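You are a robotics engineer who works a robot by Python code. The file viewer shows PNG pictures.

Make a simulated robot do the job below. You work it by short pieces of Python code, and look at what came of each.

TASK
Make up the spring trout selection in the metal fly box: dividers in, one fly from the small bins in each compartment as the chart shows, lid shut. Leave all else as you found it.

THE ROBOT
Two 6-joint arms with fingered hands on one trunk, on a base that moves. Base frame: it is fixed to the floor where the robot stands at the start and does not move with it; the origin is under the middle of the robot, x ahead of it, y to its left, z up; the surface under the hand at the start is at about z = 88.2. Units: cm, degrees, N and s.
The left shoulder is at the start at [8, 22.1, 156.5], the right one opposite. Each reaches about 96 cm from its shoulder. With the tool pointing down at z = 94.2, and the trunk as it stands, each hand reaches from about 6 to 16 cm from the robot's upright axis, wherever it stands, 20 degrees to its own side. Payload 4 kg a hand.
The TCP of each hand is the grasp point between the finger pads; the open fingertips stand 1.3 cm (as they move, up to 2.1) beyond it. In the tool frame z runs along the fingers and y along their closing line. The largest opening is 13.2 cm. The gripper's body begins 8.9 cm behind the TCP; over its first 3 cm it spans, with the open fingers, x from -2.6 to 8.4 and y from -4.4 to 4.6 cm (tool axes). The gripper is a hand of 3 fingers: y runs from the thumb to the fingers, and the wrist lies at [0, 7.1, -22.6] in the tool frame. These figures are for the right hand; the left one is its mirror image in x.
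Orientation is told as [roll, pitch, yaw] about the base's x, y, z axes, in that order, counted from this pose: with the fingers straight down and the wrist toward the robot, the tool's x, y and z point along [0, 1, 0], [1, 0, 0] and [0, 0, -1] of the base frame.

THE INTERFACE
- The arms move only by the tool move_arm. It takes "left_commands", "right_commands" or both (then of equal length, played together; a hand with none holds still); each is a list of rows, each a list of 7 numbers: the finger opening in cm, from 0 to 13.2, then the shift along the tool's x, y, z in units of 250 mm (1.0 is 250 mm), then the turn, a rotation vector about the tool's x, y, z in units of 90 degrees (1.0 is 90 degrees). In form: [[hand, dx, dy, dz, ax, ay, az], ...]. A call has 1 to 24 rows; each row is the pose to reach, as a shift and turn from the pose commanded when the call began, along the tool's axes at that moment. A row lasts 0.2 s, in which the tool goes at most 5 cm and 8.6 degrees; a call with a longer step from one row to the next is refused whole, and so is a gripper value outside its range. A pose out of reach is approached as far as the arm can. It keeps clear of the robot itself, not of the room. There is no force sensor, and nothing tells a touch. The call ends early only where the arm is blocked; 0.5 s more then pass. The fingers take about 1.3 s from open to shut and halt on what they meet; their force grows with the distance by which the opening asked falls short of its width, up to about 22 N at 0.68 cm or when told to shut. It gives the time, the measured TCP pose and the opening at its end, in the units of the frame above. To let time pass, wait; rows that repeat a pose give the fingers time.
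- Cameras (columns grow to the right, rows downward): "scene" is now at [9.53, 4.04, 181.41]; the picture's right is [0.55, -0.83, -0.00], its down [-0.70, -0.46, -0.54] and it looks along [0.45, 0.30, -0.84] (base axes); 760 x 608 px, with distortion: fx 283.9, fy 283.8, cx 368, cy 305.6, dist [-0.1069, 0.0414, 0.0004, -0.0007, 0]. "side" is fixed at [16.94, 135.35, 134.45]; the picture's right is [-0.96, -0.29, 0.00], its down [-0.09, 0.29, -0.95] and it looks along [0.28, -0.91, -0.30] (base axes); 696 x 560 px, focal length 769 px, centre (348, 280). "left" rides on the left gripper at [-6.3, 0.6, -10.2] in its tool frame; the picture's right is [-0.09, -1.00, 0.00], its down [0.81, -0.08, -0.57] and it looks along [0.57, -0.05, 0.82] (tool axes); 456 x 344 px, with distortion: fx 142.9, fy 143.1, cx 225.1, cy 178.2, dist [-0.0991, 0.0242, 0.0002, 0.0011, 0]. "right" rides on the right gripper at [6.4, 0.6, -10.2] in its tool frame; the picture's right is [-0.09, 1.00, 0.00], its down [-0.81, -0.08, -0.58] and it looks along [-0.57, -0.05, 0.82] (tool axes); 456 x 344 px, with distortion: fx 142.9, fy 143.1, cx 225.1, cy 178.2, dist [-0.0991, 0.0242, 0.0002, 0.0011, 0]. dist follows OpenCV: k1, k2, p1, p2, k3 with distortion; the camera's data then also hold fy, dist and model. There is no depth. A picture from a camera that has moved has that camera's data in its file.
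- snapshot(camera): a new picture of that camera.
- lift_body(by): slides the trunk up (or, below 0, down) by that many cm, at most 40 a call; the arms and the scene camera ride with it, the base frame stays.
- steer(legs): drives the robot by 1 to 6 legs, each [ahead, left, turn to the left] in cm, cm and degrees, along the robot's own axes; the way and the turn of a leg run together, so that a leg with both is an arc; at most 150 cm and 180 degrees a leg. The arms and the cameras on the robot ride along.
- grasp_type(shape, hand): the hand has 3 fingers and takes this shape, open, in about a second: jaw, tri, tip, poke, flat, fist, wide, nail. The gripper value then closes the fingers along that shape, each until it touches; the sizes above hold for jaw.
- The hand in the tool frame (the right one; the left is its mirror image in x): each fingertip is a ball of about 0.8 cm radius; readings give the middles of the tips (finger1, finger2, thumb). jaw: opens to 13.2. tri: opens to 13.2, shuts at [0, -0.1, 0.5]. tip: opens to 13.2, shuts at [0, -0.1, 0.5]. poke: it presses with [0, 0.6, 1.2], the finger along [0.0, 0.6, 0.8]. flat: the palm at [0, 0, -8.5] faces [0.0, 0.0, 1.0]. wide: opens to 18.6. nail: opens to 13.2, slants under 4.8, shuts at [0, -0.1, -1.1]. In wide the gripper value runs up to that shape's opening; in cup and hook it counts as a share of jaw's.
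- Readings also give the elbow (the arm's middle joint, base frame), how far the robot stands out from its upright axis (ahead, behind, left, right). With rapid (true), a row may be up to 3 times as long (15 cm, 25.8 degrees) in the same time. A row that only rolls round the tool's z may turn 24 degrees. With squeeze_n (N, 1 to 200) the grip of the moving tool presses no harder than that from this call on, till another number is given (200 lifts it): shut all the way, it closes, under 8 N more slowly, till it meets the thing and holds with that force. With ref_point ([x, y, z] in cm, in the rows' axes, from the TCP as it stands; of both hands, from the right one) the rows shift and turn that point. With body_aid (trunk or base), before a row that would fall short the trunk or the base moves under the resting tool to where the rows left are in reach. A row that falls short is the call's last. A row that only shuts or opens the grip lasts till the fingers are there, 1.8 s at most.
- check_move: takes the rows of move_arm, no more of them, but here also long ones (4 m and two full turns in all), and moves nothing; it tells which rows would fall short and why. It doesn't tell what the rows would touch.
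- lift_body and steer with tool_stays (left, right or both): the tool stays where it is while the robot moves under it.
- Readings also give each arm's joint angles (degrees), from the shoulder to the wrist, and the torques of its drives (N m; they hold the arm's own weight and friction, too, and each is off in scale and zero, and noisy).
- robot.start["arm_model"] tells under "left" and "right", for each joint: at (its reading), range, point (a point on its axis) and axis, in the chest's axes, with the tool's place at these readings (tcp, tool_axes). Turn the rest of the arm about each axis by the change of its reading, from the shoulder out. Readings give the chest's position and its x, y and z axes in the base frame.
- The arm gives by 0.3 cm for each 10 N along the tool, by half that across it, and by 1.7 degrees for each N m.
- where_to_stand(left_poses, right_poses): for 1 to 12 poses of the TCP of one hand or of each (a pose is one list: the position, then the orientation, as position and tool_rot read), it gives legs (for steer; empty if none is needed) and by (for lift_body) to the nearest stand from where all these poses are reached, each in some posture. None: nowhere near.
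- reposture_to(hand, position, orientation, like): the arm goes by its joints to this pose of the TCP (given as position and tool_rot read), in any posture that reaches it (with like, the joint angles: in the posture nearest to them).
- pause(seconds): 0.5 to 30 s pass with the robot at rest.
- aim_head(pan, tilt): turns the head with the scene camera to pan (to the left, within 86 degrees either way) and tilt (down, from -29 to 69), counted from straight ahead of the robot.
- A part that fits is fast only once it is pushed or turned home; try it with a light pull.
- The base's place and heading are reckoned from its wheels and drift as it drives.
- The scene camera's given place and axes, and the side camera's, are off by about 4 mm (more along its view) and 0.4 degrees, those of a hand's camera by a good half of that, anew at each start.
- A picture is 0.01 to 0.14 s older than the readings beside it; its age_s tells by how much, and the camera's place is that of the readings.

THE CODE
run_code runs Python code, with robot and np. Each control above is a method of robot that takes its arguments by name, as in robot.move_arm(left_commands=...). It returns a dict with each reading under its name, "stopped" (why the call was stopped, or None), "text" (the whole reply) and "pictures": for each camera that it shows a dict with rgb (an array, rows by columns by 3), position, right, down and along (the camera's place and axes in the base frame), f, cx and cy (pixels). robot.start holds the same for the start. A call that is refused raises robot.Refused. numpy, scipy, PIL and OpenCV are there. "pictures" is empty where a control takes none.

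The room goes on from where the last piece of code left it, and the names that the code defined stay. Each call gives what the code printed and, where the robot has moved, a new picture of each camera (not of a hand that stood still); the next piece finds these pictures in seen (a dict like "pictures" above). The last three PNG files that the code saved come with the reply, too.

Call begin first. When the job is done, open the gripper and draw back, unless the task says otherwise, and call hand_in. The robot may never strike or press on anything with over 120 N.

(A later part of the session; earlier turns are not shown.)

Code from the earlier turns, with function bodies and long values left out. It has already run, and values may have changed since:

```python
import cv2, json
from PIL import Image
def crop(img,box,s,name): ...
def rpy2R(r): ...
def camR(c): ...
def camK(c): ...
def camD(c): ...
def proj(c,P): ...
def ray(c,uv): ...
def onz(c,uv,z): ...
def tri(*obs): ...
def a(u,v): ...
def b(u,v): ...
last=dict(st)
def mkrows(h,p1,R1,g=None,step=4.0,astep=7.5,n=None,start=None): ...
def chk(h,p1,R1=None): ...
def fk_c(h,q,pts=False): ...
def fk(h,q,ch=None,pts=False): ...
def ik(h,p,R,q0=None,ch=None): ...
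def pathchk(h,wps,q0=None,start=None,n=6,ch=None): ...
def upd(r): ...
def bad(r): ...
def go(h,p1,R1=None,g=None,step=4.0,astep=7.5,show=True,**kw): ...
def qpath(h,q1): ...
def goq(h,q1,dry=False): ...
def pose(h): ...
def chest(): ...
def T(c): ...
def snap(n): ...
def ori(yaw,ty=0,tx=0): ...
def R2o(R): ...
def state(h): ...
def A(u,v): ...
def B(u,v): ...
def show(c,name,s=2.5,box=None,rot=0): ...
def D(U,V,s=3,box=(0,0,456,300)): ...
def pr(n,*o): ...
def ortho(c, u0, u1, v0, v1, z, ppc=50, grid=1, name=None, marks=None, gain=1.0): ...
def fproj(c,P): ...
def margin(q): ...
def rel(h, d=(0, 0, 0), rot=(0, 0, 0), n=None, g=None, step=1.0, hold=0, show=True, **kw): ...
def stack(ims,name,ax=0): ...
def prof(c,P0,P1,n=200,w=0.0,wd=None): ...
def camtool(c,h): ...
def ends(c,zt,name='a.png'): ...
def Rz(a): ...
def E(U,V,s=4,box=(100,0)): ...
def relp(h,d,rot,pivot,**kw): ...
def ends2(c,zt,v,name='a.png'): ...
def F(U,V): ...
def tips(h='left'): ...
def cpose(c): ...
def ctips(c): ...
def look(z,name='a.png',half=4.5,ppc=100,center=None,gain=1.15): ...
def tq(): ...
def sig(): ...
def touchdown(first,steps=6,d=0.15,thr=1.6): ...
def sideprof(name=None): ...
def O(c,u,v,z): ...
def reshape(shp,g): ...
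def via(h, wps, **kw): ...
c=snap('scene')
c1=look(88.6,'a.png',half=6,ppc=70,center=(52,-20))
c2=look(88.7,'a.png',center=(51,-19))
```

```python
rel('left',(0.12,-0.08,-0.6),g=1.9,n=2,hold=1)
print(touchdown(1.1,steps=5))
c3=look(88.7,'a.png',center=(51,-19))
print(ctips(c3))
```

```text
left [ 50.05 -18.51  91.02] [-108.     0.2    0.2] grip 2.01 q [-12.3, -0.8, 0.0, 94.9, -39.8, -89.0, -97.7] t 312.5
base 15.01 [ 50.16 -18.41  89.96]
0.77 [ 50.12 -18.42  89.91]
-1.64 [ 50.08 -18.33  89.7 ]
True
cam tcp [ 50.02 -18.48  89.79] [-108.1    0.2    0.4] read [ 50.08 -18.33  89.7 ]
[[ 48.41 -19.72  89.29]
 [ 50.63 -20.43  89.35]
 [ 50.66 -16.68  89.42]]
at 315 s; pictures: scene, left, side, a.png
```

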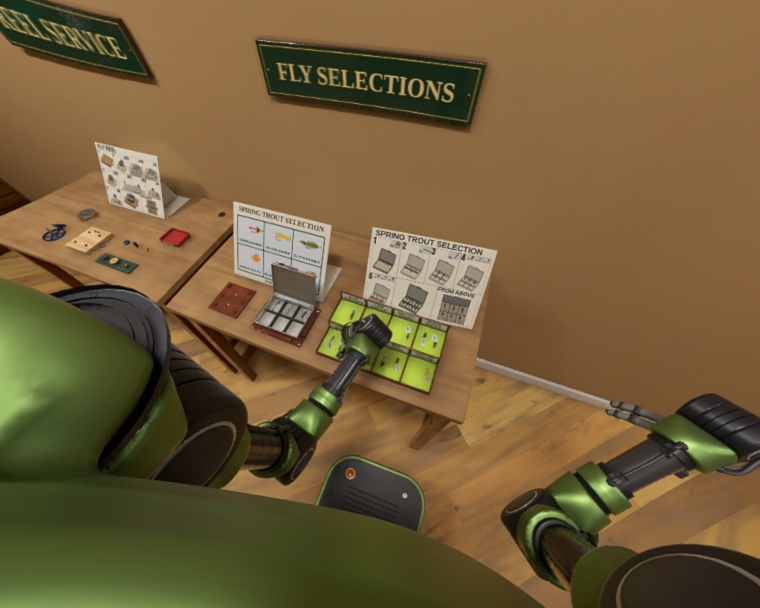

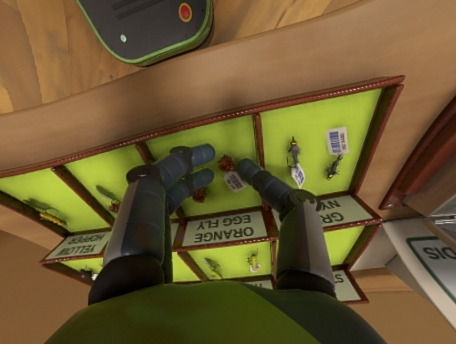

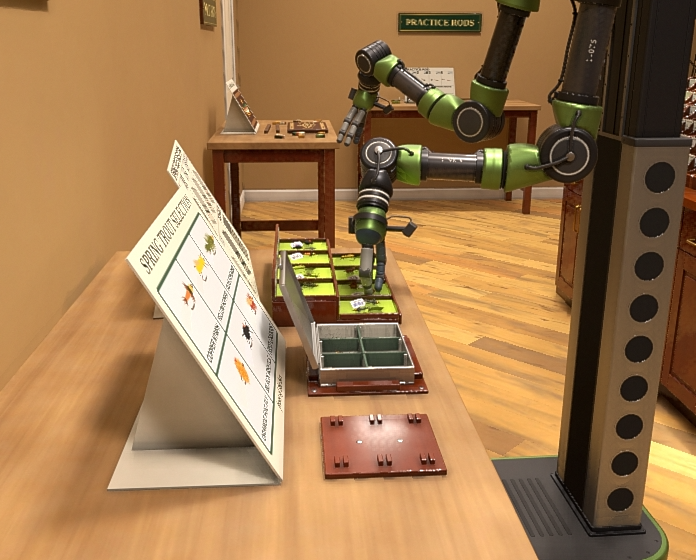

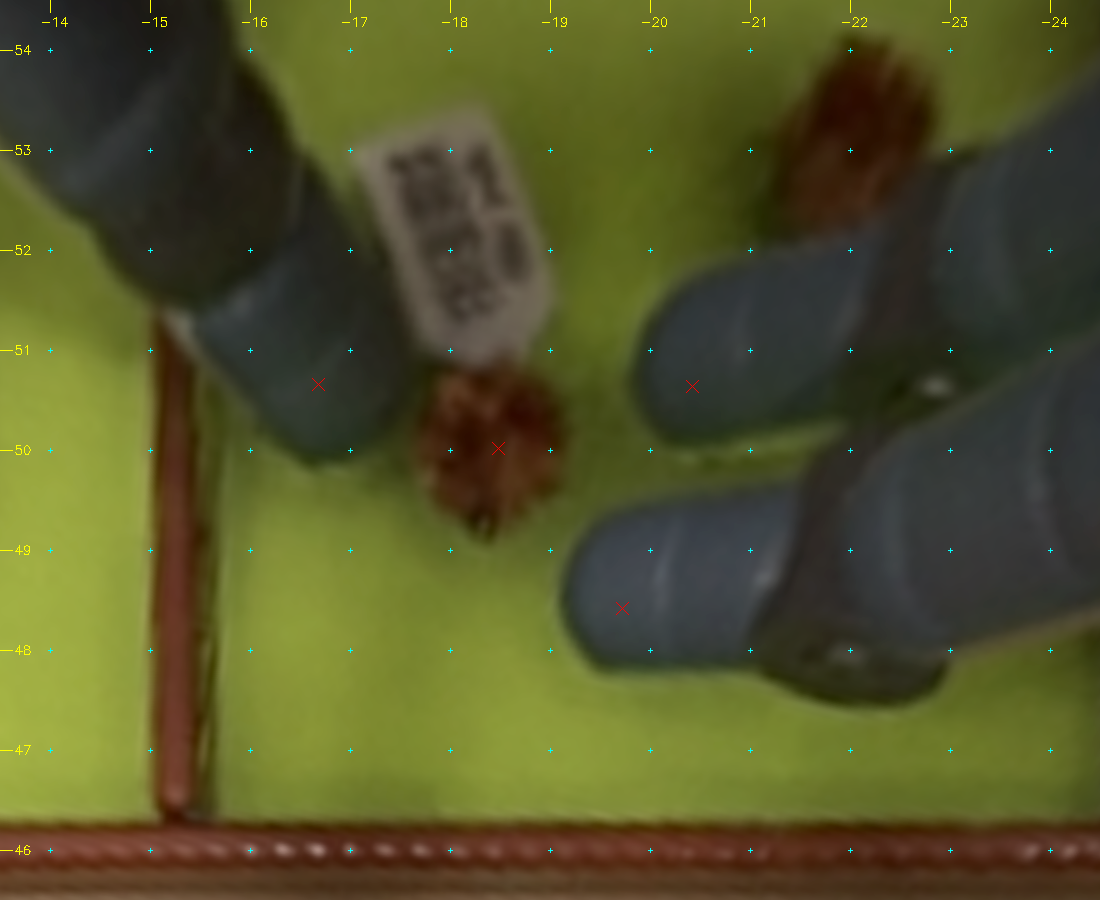

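```python
def sigm(n=2):
    v=[]
    for i in range(n):
        upd(robot.pause(seconds=0.5)); v.append(sig())
    return np.round(v,2)
print(sigm(),pose('left')[0])
rel('left',(0,0,-0.12),n=1,hold=1,show=False); print(sig(),pose('left')[0], np.array(last['left_fingertips']))
c4=look(88.7,'a.png',center=(51,-19))
```

```text
[13.68 14.02] [ 50.08 -18.51  89.56]
14.06 [ 50.01 -18.52  89.61] [[-1.14  1.8   0.63]
 [ 1.19  1.66  0.43]
 [ 0.   -1.89  0.48]]
cam tcp [ 50.02 -18.47  89.77] [-108.1    0.2    0.3] read [ 50.01 -18.52  89.61]
at 316 s; pictures: scene, side, a.png
```

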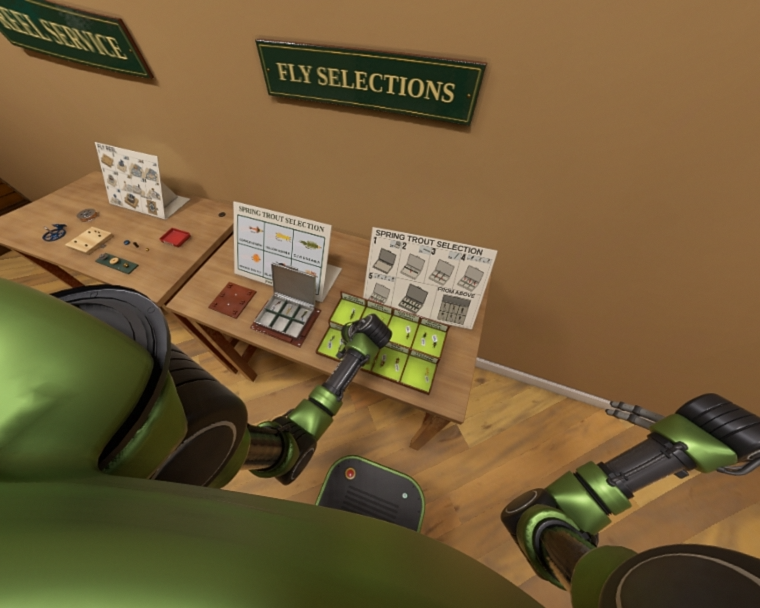

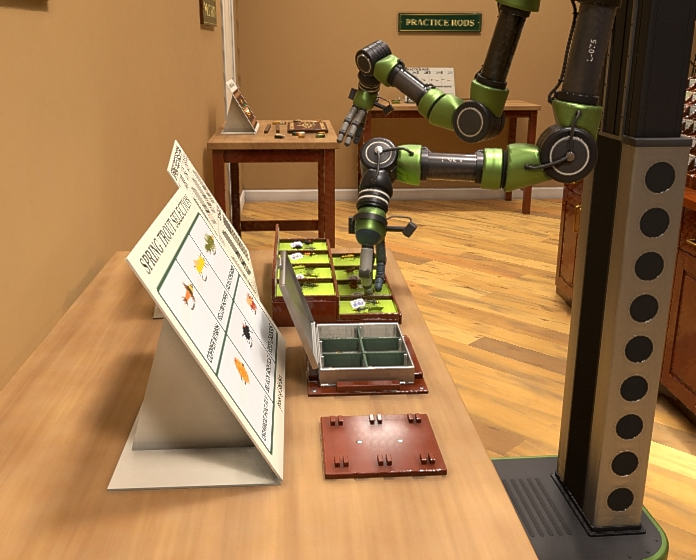

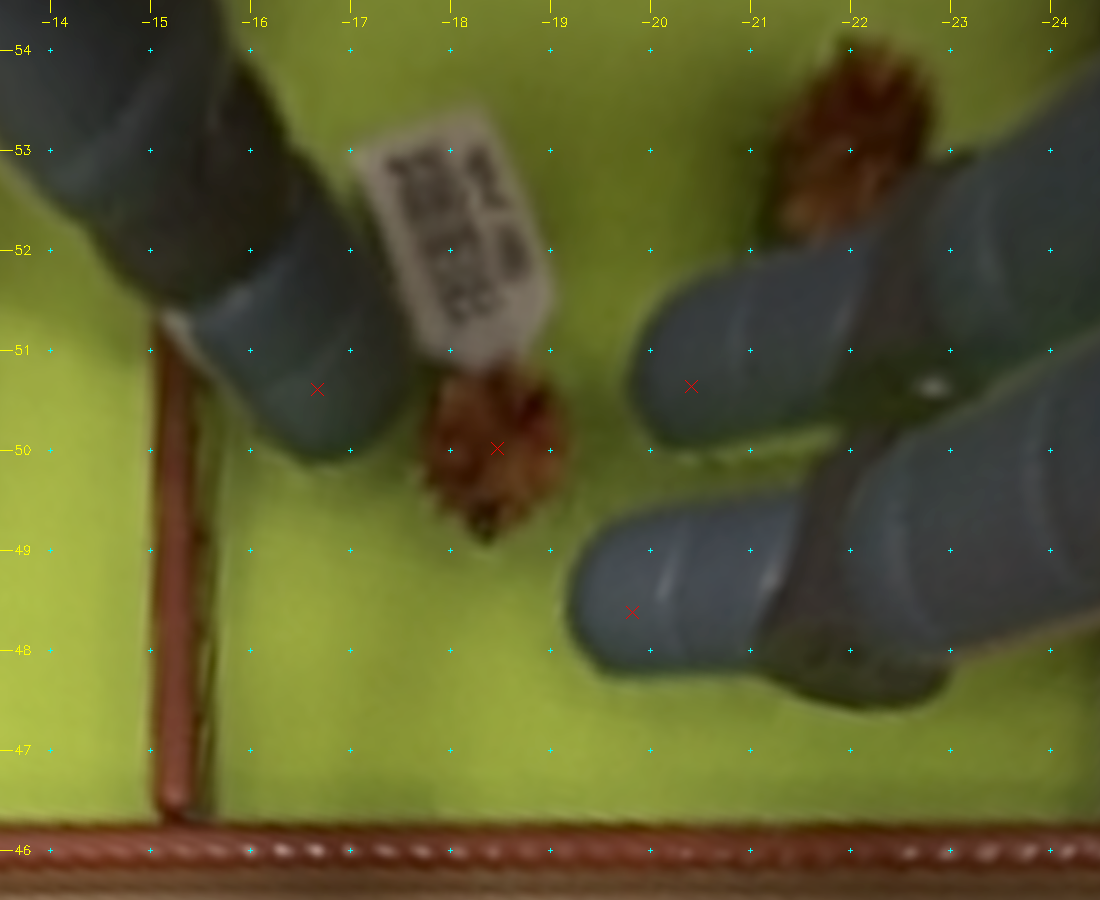

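```python
for k in range(2):
    rel('left',(0,0,-0.14),n=1,hold=1,show=False); c4=snap('left'); print(round(sig(),2),pose('left')[0],cpose(c4)[0], np.array(last['left_fingertips']).round(2).tolist())
    if sig()<12: break
c4=look(88.7,'a.png',center=(51,-19))
```

```text
11.2 [ 50.02 -18.53  89.58] [ 50.04 -18.61  89.73] [[-1.2, 1.74, 0.55], [1.23, 1.8, 0.49], [0.0, -1.89, 0.48]]
cam tcp [ 50.04 -18.61  89.73] [-108.1   -0.     0.2] read [ 50.02 -18.53  89.58]
at 317 s; pictures: scene, side, a.png
```

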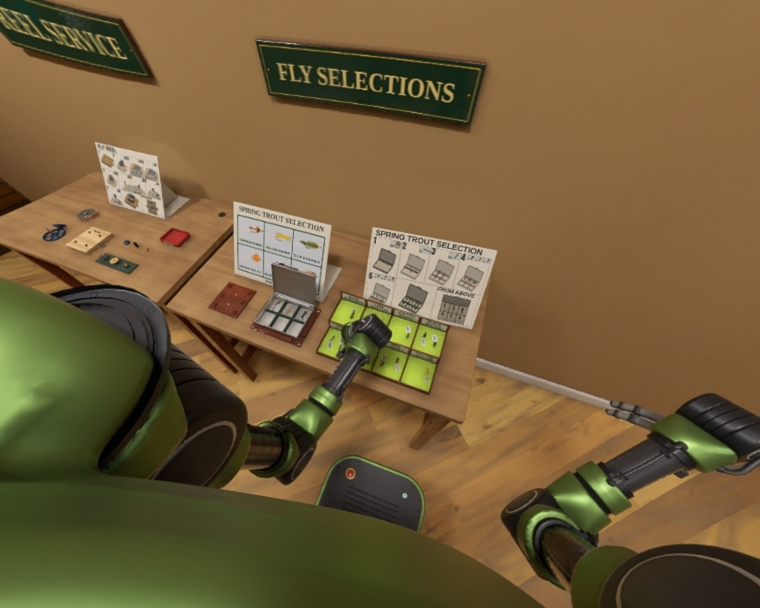

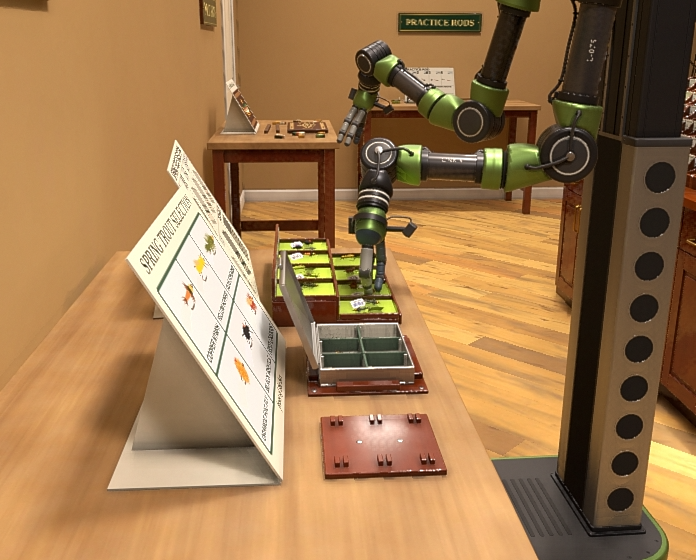

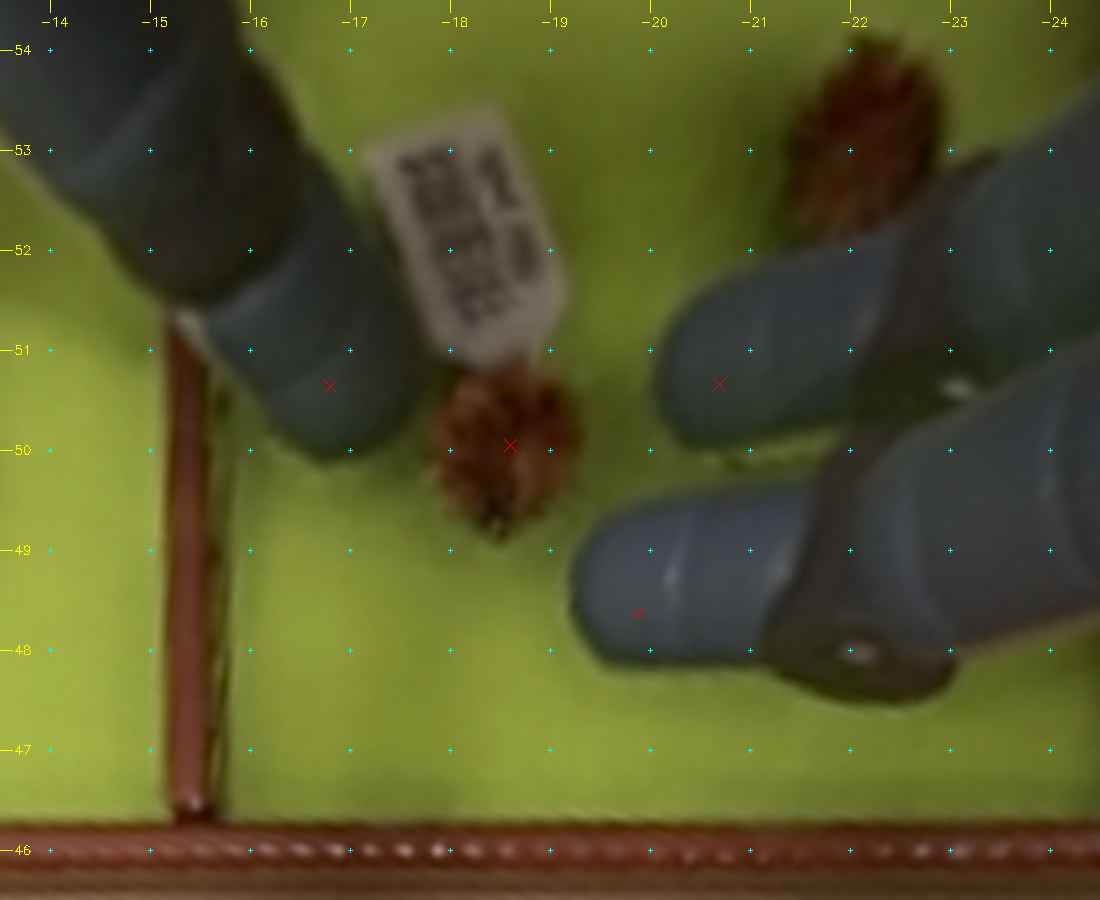

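```python
rel('left',(0,0,0.15),n=1,hold=0,show=False)
rel('left',g=0,n=1,hold=4,squeeze_n=3)
print(np.array(last['left_fingertips']))
c5=look(88.7,'a.png',center=(51,-19))
rel('left',(0,0,1.0),step=0.4,hold=1)
c6=look(89.7,'b.png',center=(51,-19))
print(np.array(last['left_fingertips']))
```

```text
left [ 50.14 -18.43  89.77] [-108.3   -0.1    0.2] grip 0.52 q [-12.3, -0.7, 0.0, 92.5, -39.9, -86.7, -96.3] t 319.1
[[-1.14  1.01  0.51]
 [ 1.24  1.08  0.55]
 [-0.04 -1.23  0.35]]
cam tcp [ 50.04 -18.37  89.8 ] [-108.4   -0.3    0.3] read [ 50.14 -18.43  89.77]
left [ 50.06 -18.48  90.61] [-108.4   -0.     0.1] grip 0.5 q [-12.3, -1.1, 0.0, 94.4, -39.8, -87.9, -97.3] t 320.2
cam tcp [ 49.9  -18.46  90.51] [-108.4   -0.2    0.2] read [ 50.06 -18.48  90.61]
[[-1.2   1.11  0.65]
 [ 1.2   1.15  0.45]
 [-0.04 -1.23  0.35]]
at 320 s; pictures: scene, left, side, a.png, b.png
```

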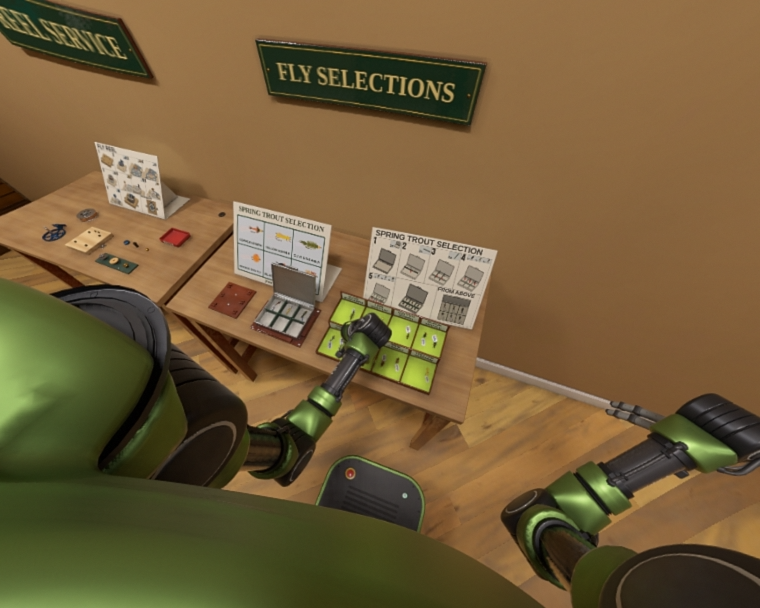

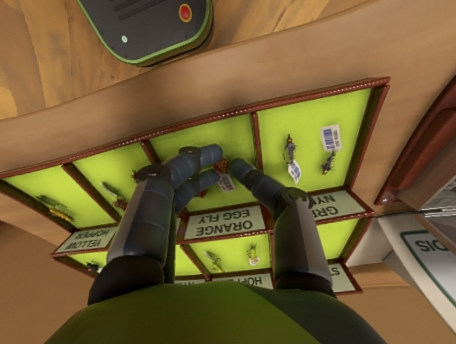

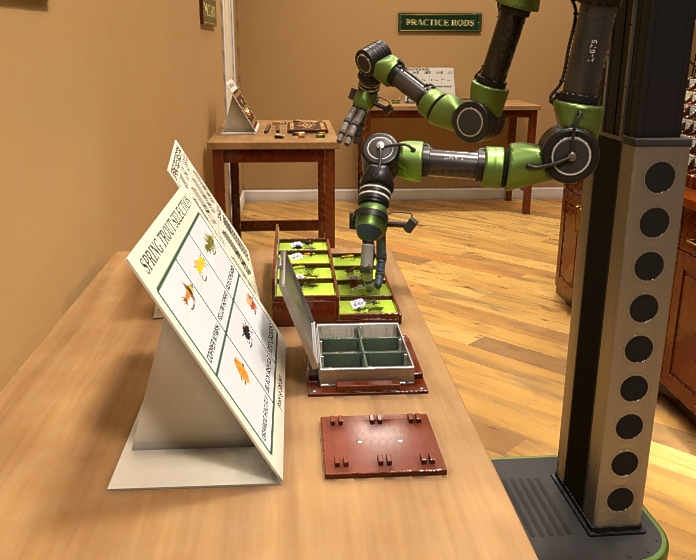

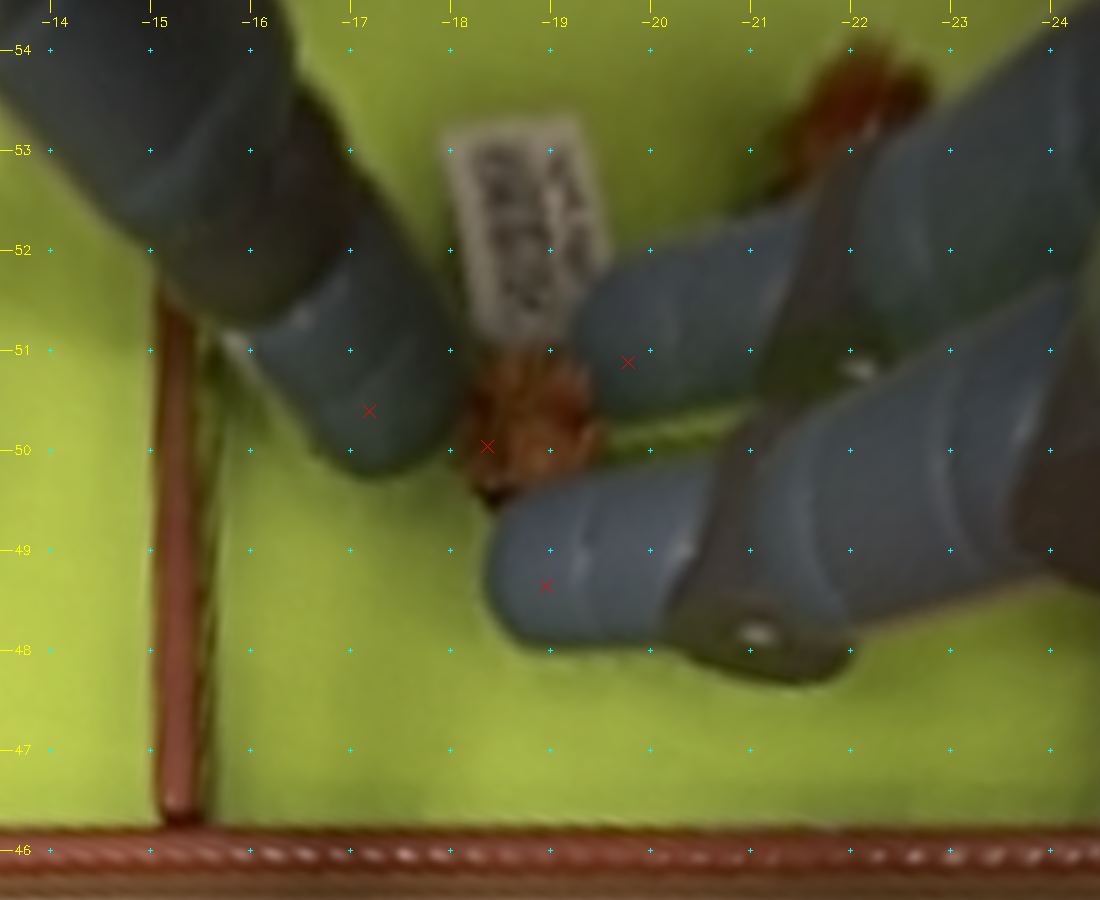

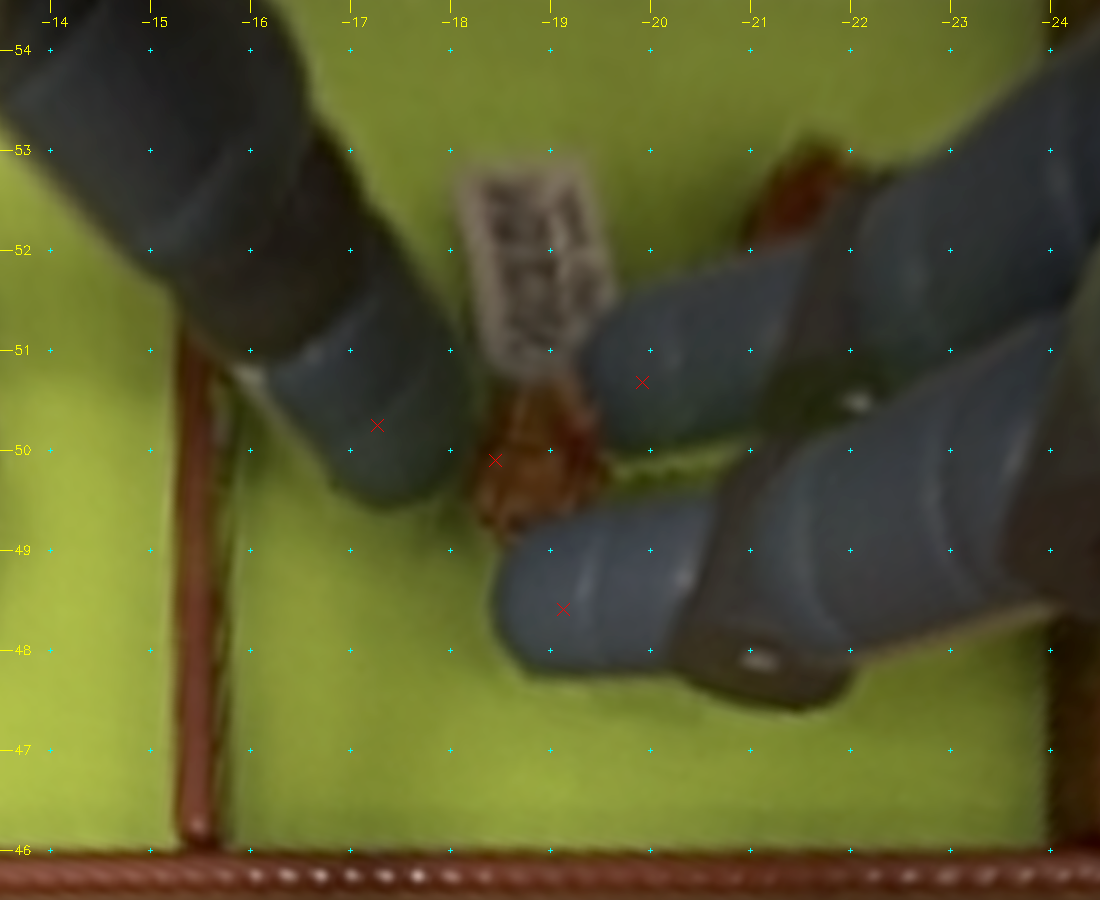

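```python
rel('left',(0,0,0.8),step=0.4,hold=1)
ca=snap('left')
upd(robot.pause(seconds=2)); print(last['left_grip_width'])
cb=snap('left')
def crop(c,box=(190,130,270,210),s=8):
    x0,y0,x1,y1=box
    o=cv2.resize(c['rgb'][y0:y1,x0:x1],None,fx=s,fy=s,interpolation=cv2.INTER_CUBIC)
    o=(255*(o/255.)**(1/1.4)).astype(np.uint8)
    return np.rot90(o,2)
Image.fromarray(np.hstack([crop(c,s=5) for c in (c5,c6,ca,cb)])).save('a.png')
```

```text
left [ 50.03 -18.44  91.26] [-108.4   -0.     0.1] grip 0.4 q [-12.4, -1.0, 0.0, 95.6, -39.7, -88.9, -98.1] t 321.1
0.4
at 323 s; pictures: scene, left, side, a.png
```

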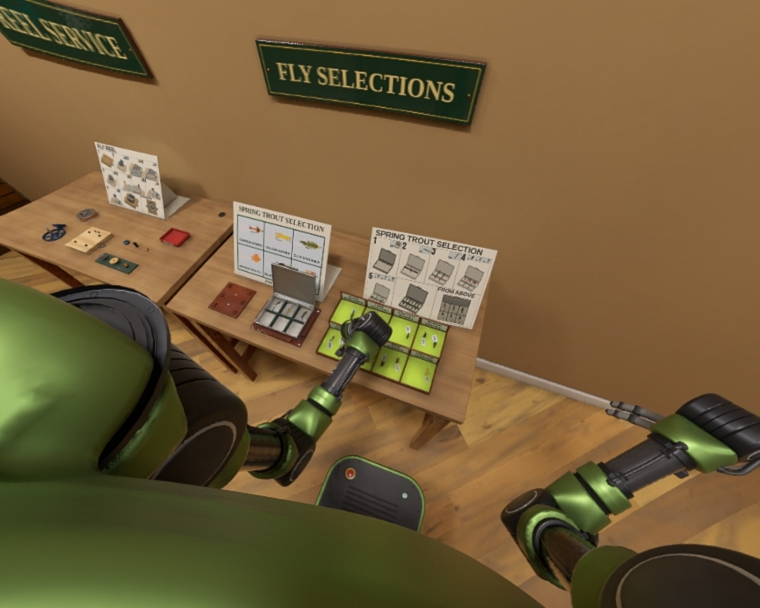

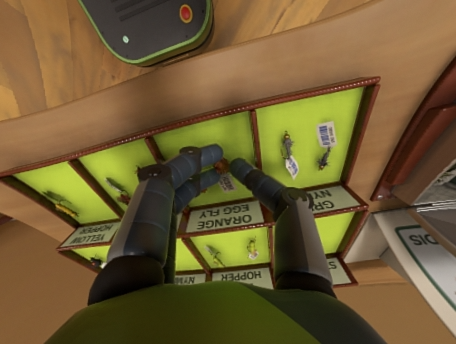

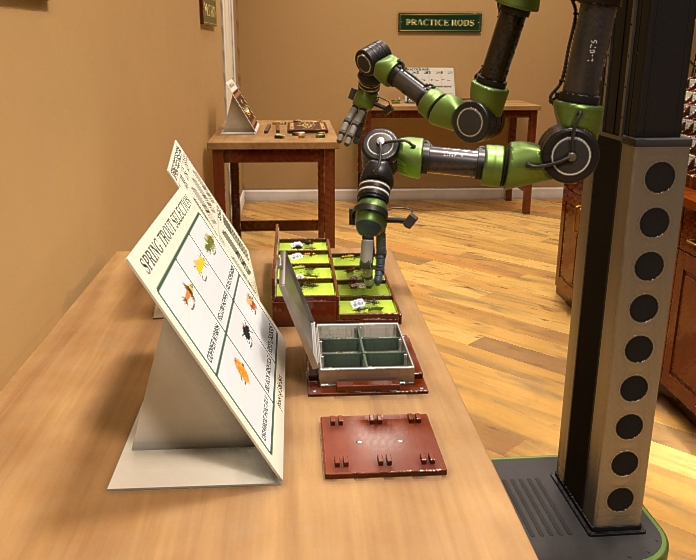

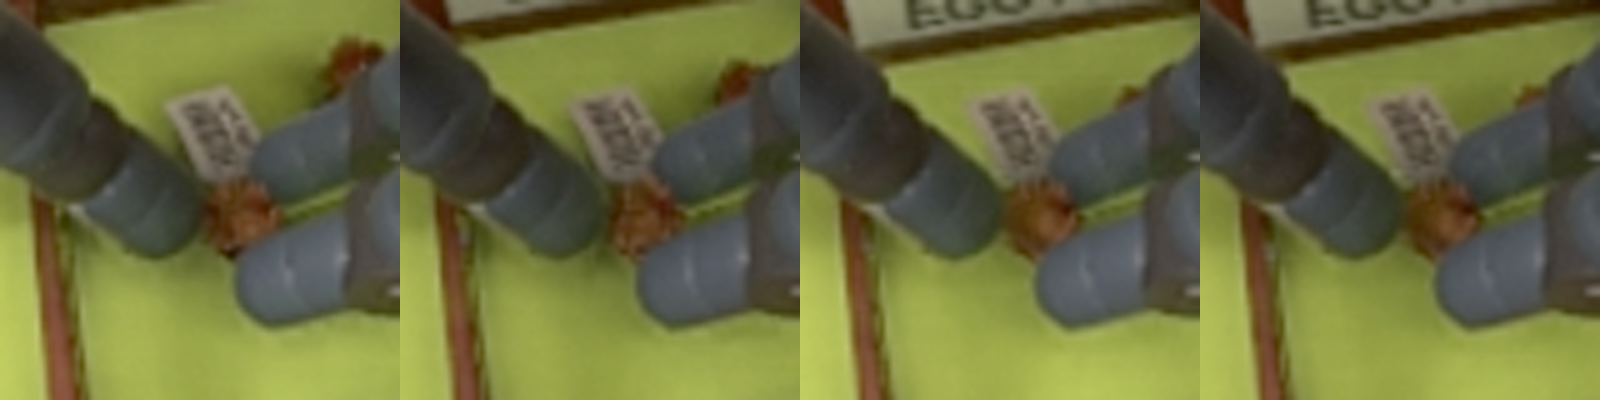

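```python
via('left',[((50,-18.4,94),ori(-108),3),((49.8,-14,94.3),ori(-107),2),((50.3,14,94.3),ori(-103),8),((50.5,17.7,93.8),ori(-103),2),((50.5,17.7,92.2),ori(-103),3)])
c7=look(90.0,'a.png',center=(52,17.6))
Image.fromarray(np.hstack([crop(c,s=5) for c in (cb,c7)])).save('b.png')
```

```text
left [50.64 17.8  92.2 ] [-103.1    0.    -0. ] grip 0.38 q [36.0, 14.7, 0.0, 77.7, -27.7, -62.6, -133.6] t 327.1
cam tcp [50.55 17.7  92.28] [-103.2   -0.1    0.1] read [50.64 17.8  92.2 ]
at 327 s; pictures: scene, left, side, a.png, b.png
```

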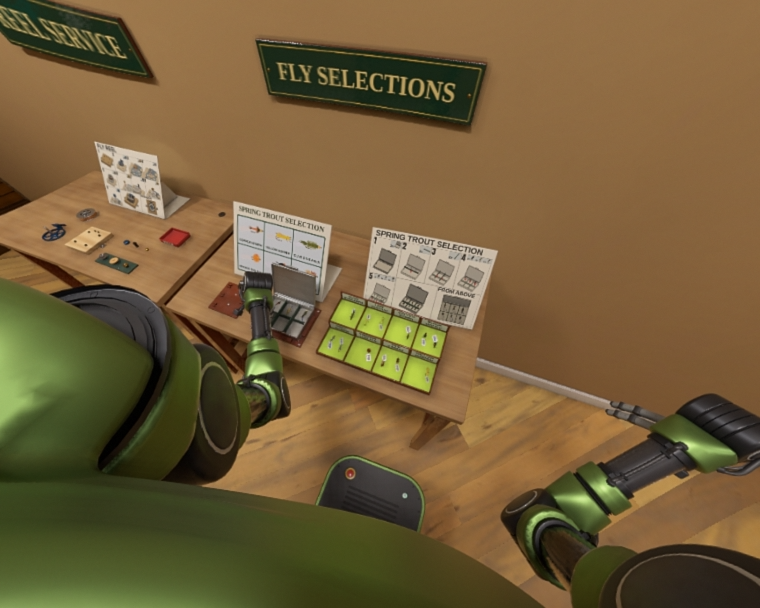

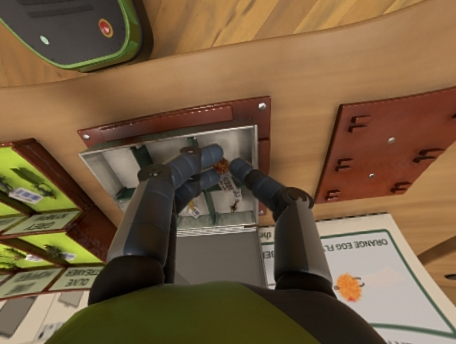

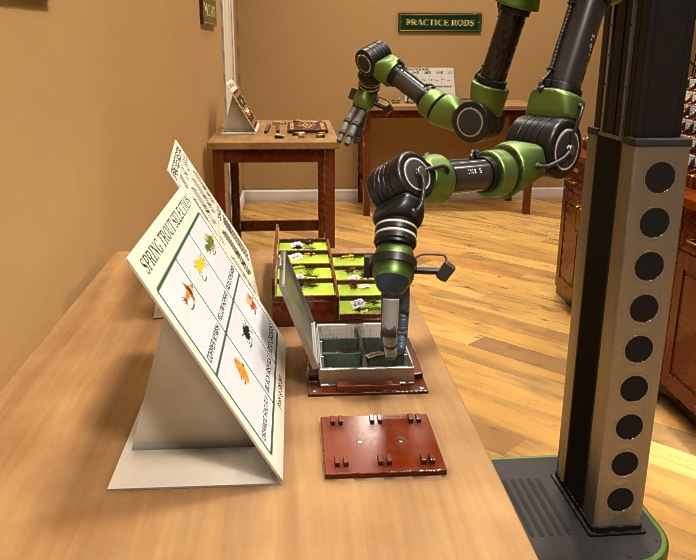

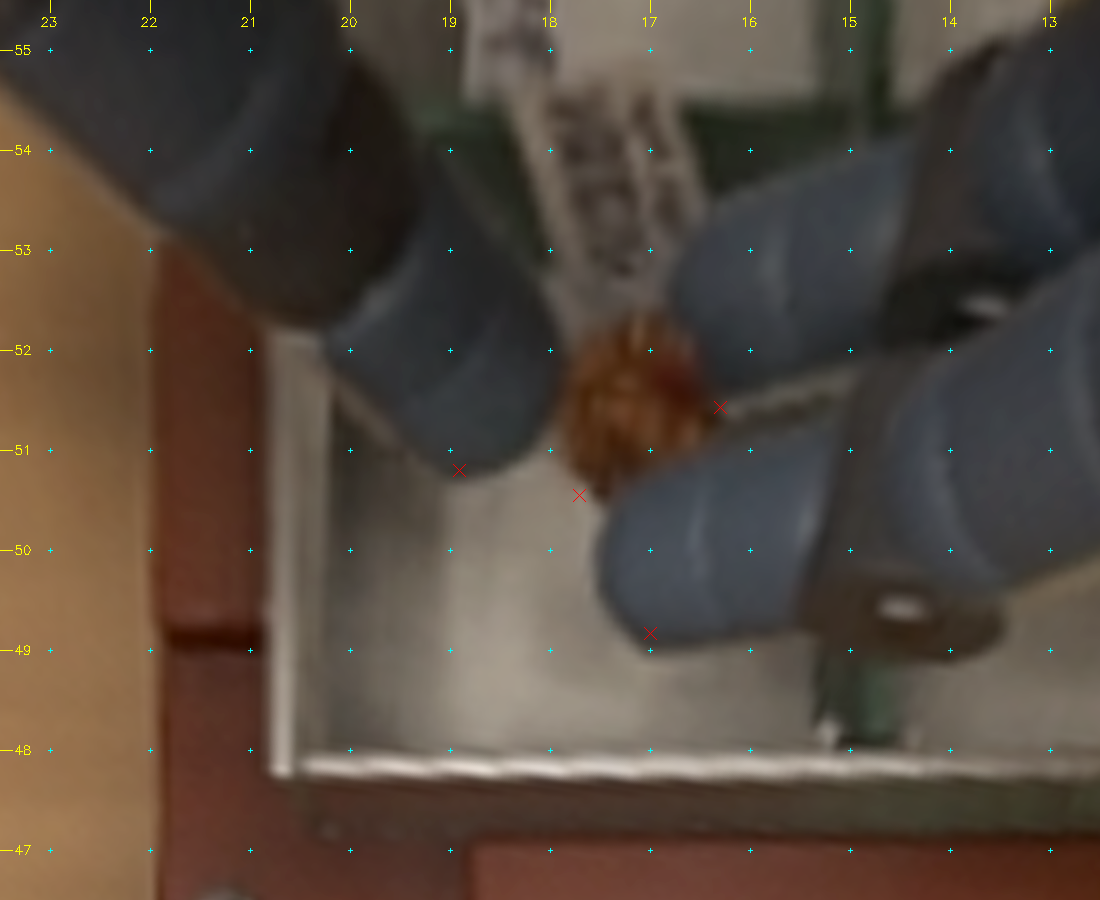

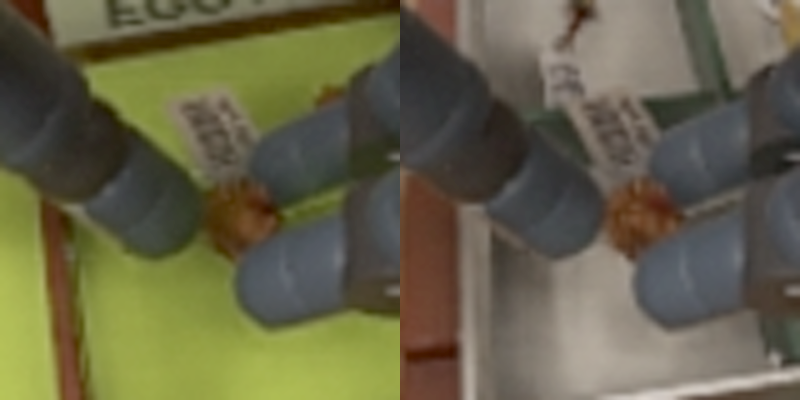

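```python
rel('left',(0,0.1,-1.0),step=0.5,hold=1); print(sig())
for k in range(3):
    rel('left',(0,0,-0.3),n=1,hold=1,show=False); print(round(sig(),2),pose('left')[0])
c8=look(89.6,'a.png',center=(52,17.6))
show(snap('side'),'b.png',8,(300,290,430,400))
```

```text
left [50.57 17.84 91.16] [-103.    -0.1    0.1] grip 0.48 q [36.2, 14.9, 0.0, 75.7, -28.1, -60.8, -132.8] t 328.5
20.93
21.08 [50.66 17.88 90.89]
22.12 [50.65 17.88 90.41]
20.78 [50.68 17.8  90.26]
cam tcp [50.58 17.96 90.4 ] [-103.    -0.1    0.1] read [50.68 17.8  90.26]
at 331 s; pictures: scene, left, side, a.png, b.png
```

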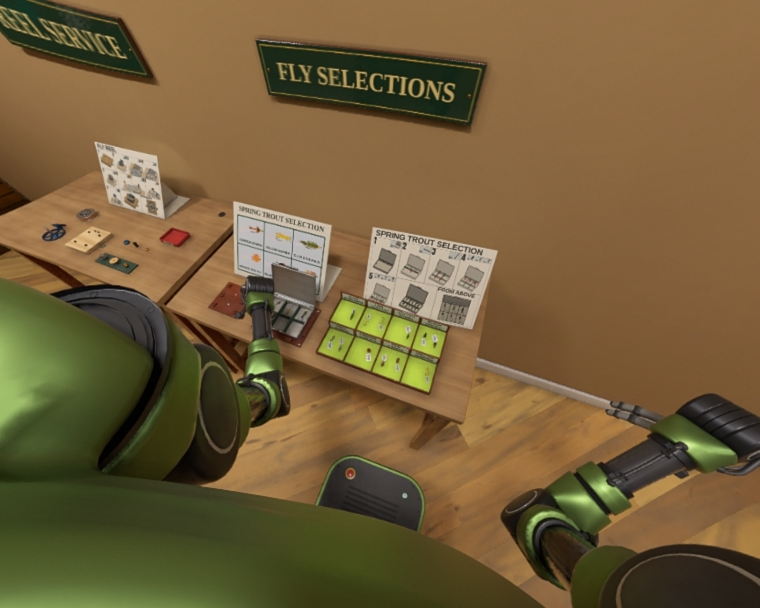

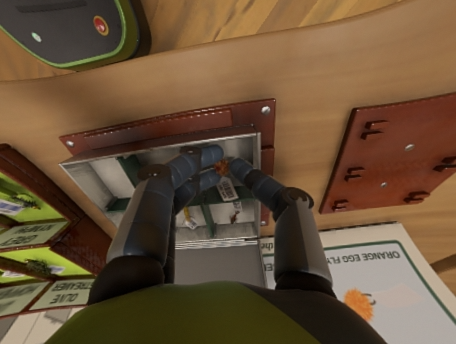

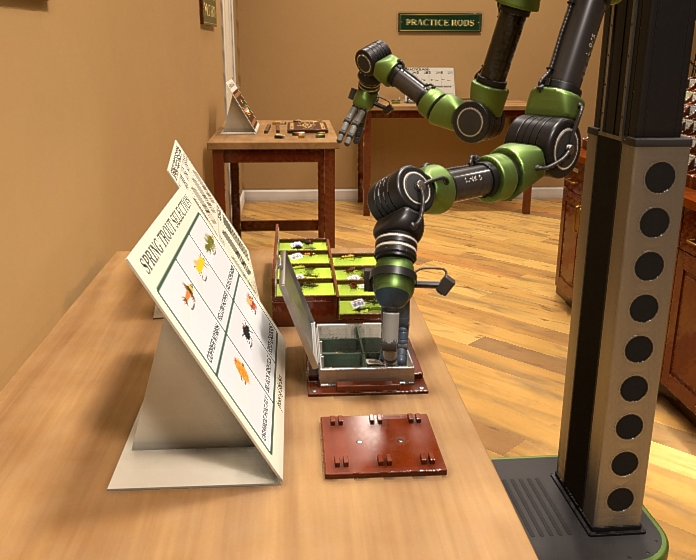

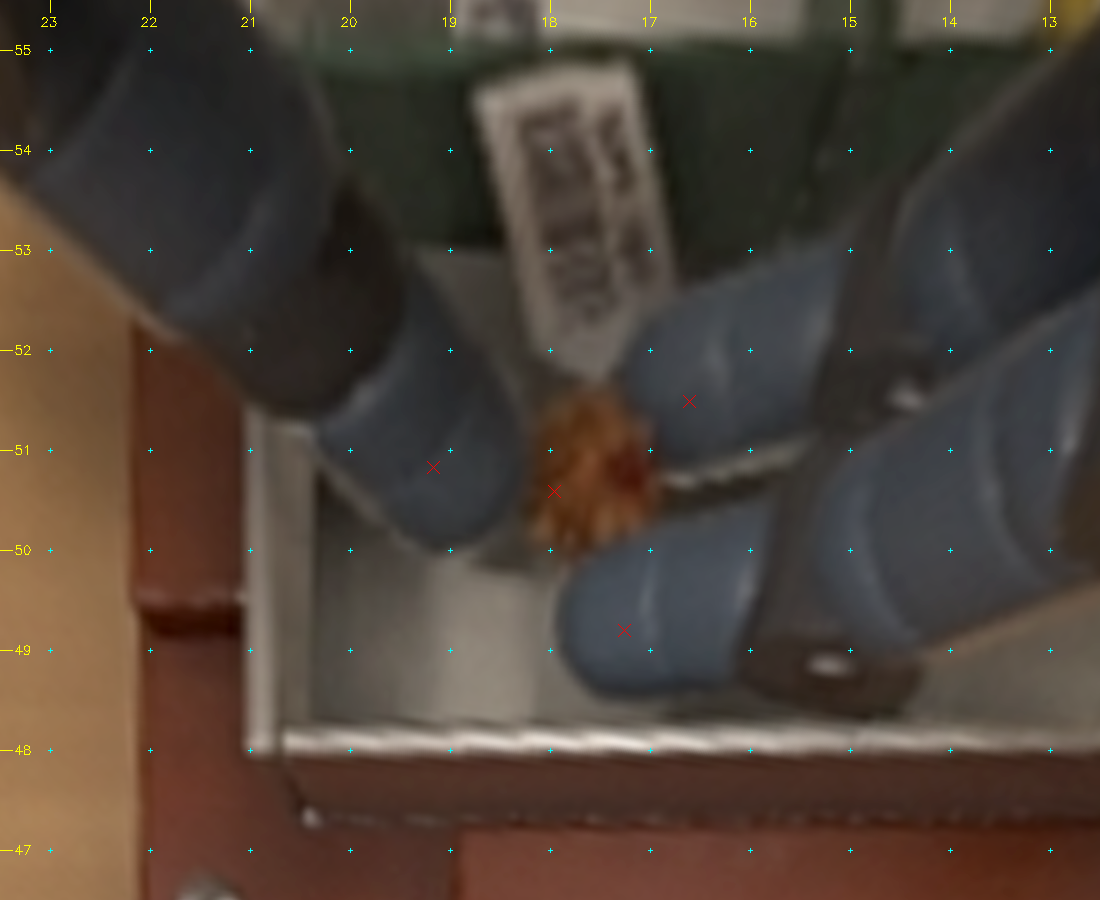

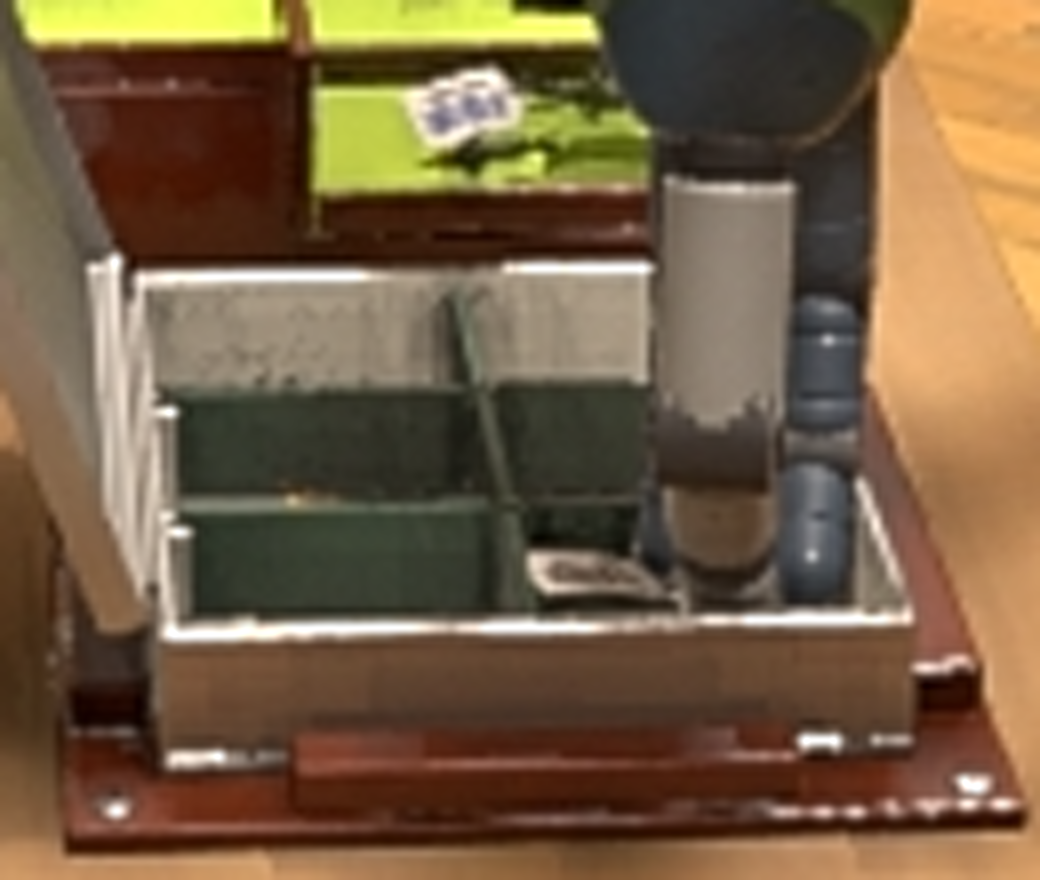

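```python
cs=snap('side')
pr('tag end',(c8,O(c8,54.75,17.95,89.6)),(cs,np.array([300+535/8-.5,290+567/8-.5])))
pr('div top',(c8,O(c8,55.0,19.5,89.6)),(cs,np.array([300+520/8-.5,290+585/8-.5])))
for z in (89.4,89.7,90.0,90.3,90.6): print(z,onz(c8,O(c8,54.75,17.95,89.6),z))
Image.fromarray(np.hstack([crop(c,(190,140,270,220),s=6) for c in (c7,c8)])).save('a.png')
show(cs,'b.png',16,(350,335,420,385))
```

```text
tag end [54.42 17.9  90.28] [2.5, 1.7]
div top [54.73 19.32 90.43] [4.1, 2.9]
89.4 [54.94 17.94 89.4 ]
89.7 [54.65 17.96 89.7 ]
90.0 [54.37 17.98 90.  ]
90.3 [54.08 18.   90.3 ]
90.6 [53.8  18.02 90.6 ]
at 331 s; pictures: a.png, b.png
```

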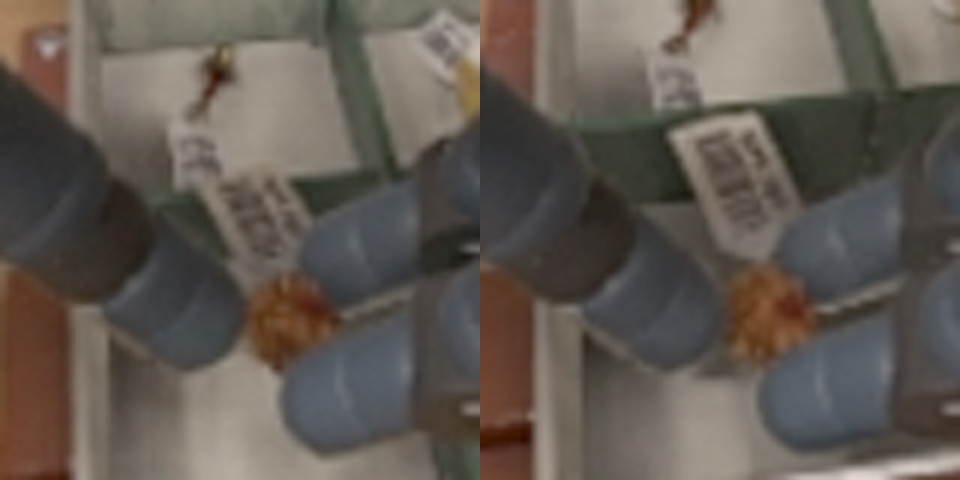

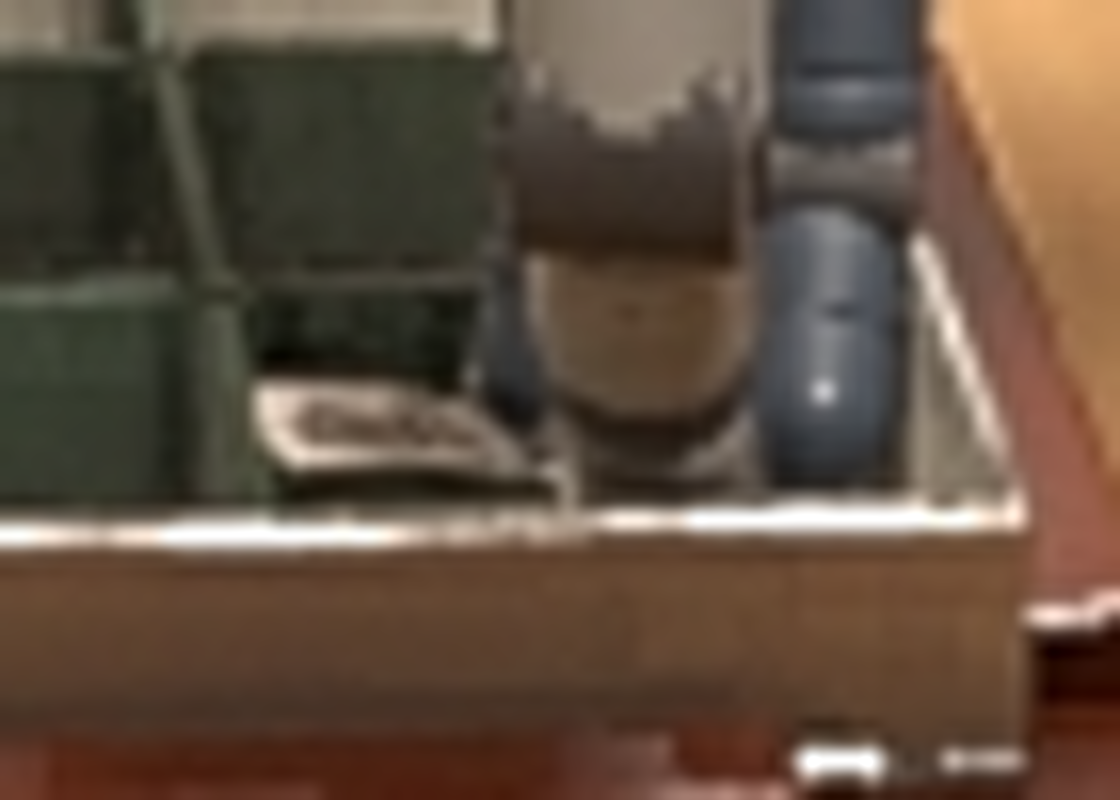

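```python
rel('left',(-0.45,-0.15,0.15),(0,0,13),n=3,hold=1); print(sig())
rel('left',(0,0,-0.2),n=1,hold=1); print(sig())
c9=look(89.6,'a.png',center=(52,17.6))
show(snap('side'),'b.png',16,(350,335,420,385))
```

```text
left [50.13 17.66 90.37] [-90.1   0.   -0.2] grip 0.52 q [35.0, 16.2, 0.0, 72.4, -34.3, -66.6, -118.3] t 331.9
22.15
left [50.14 17.78 90.33] [-90.1   0.   -0.3] grip 0.51 q [35.1, 16.4, 0.0, 72.1, -34.3, -66.4, -118.2] t 332.5
20.310000000000002
cam tcp [50.05 17.68 90.34] [-90.1  -0.1  -0.1] read [50.14 17.78 90.33]
at 332 s; pictures: scene, left, side, a.png, b.png
```

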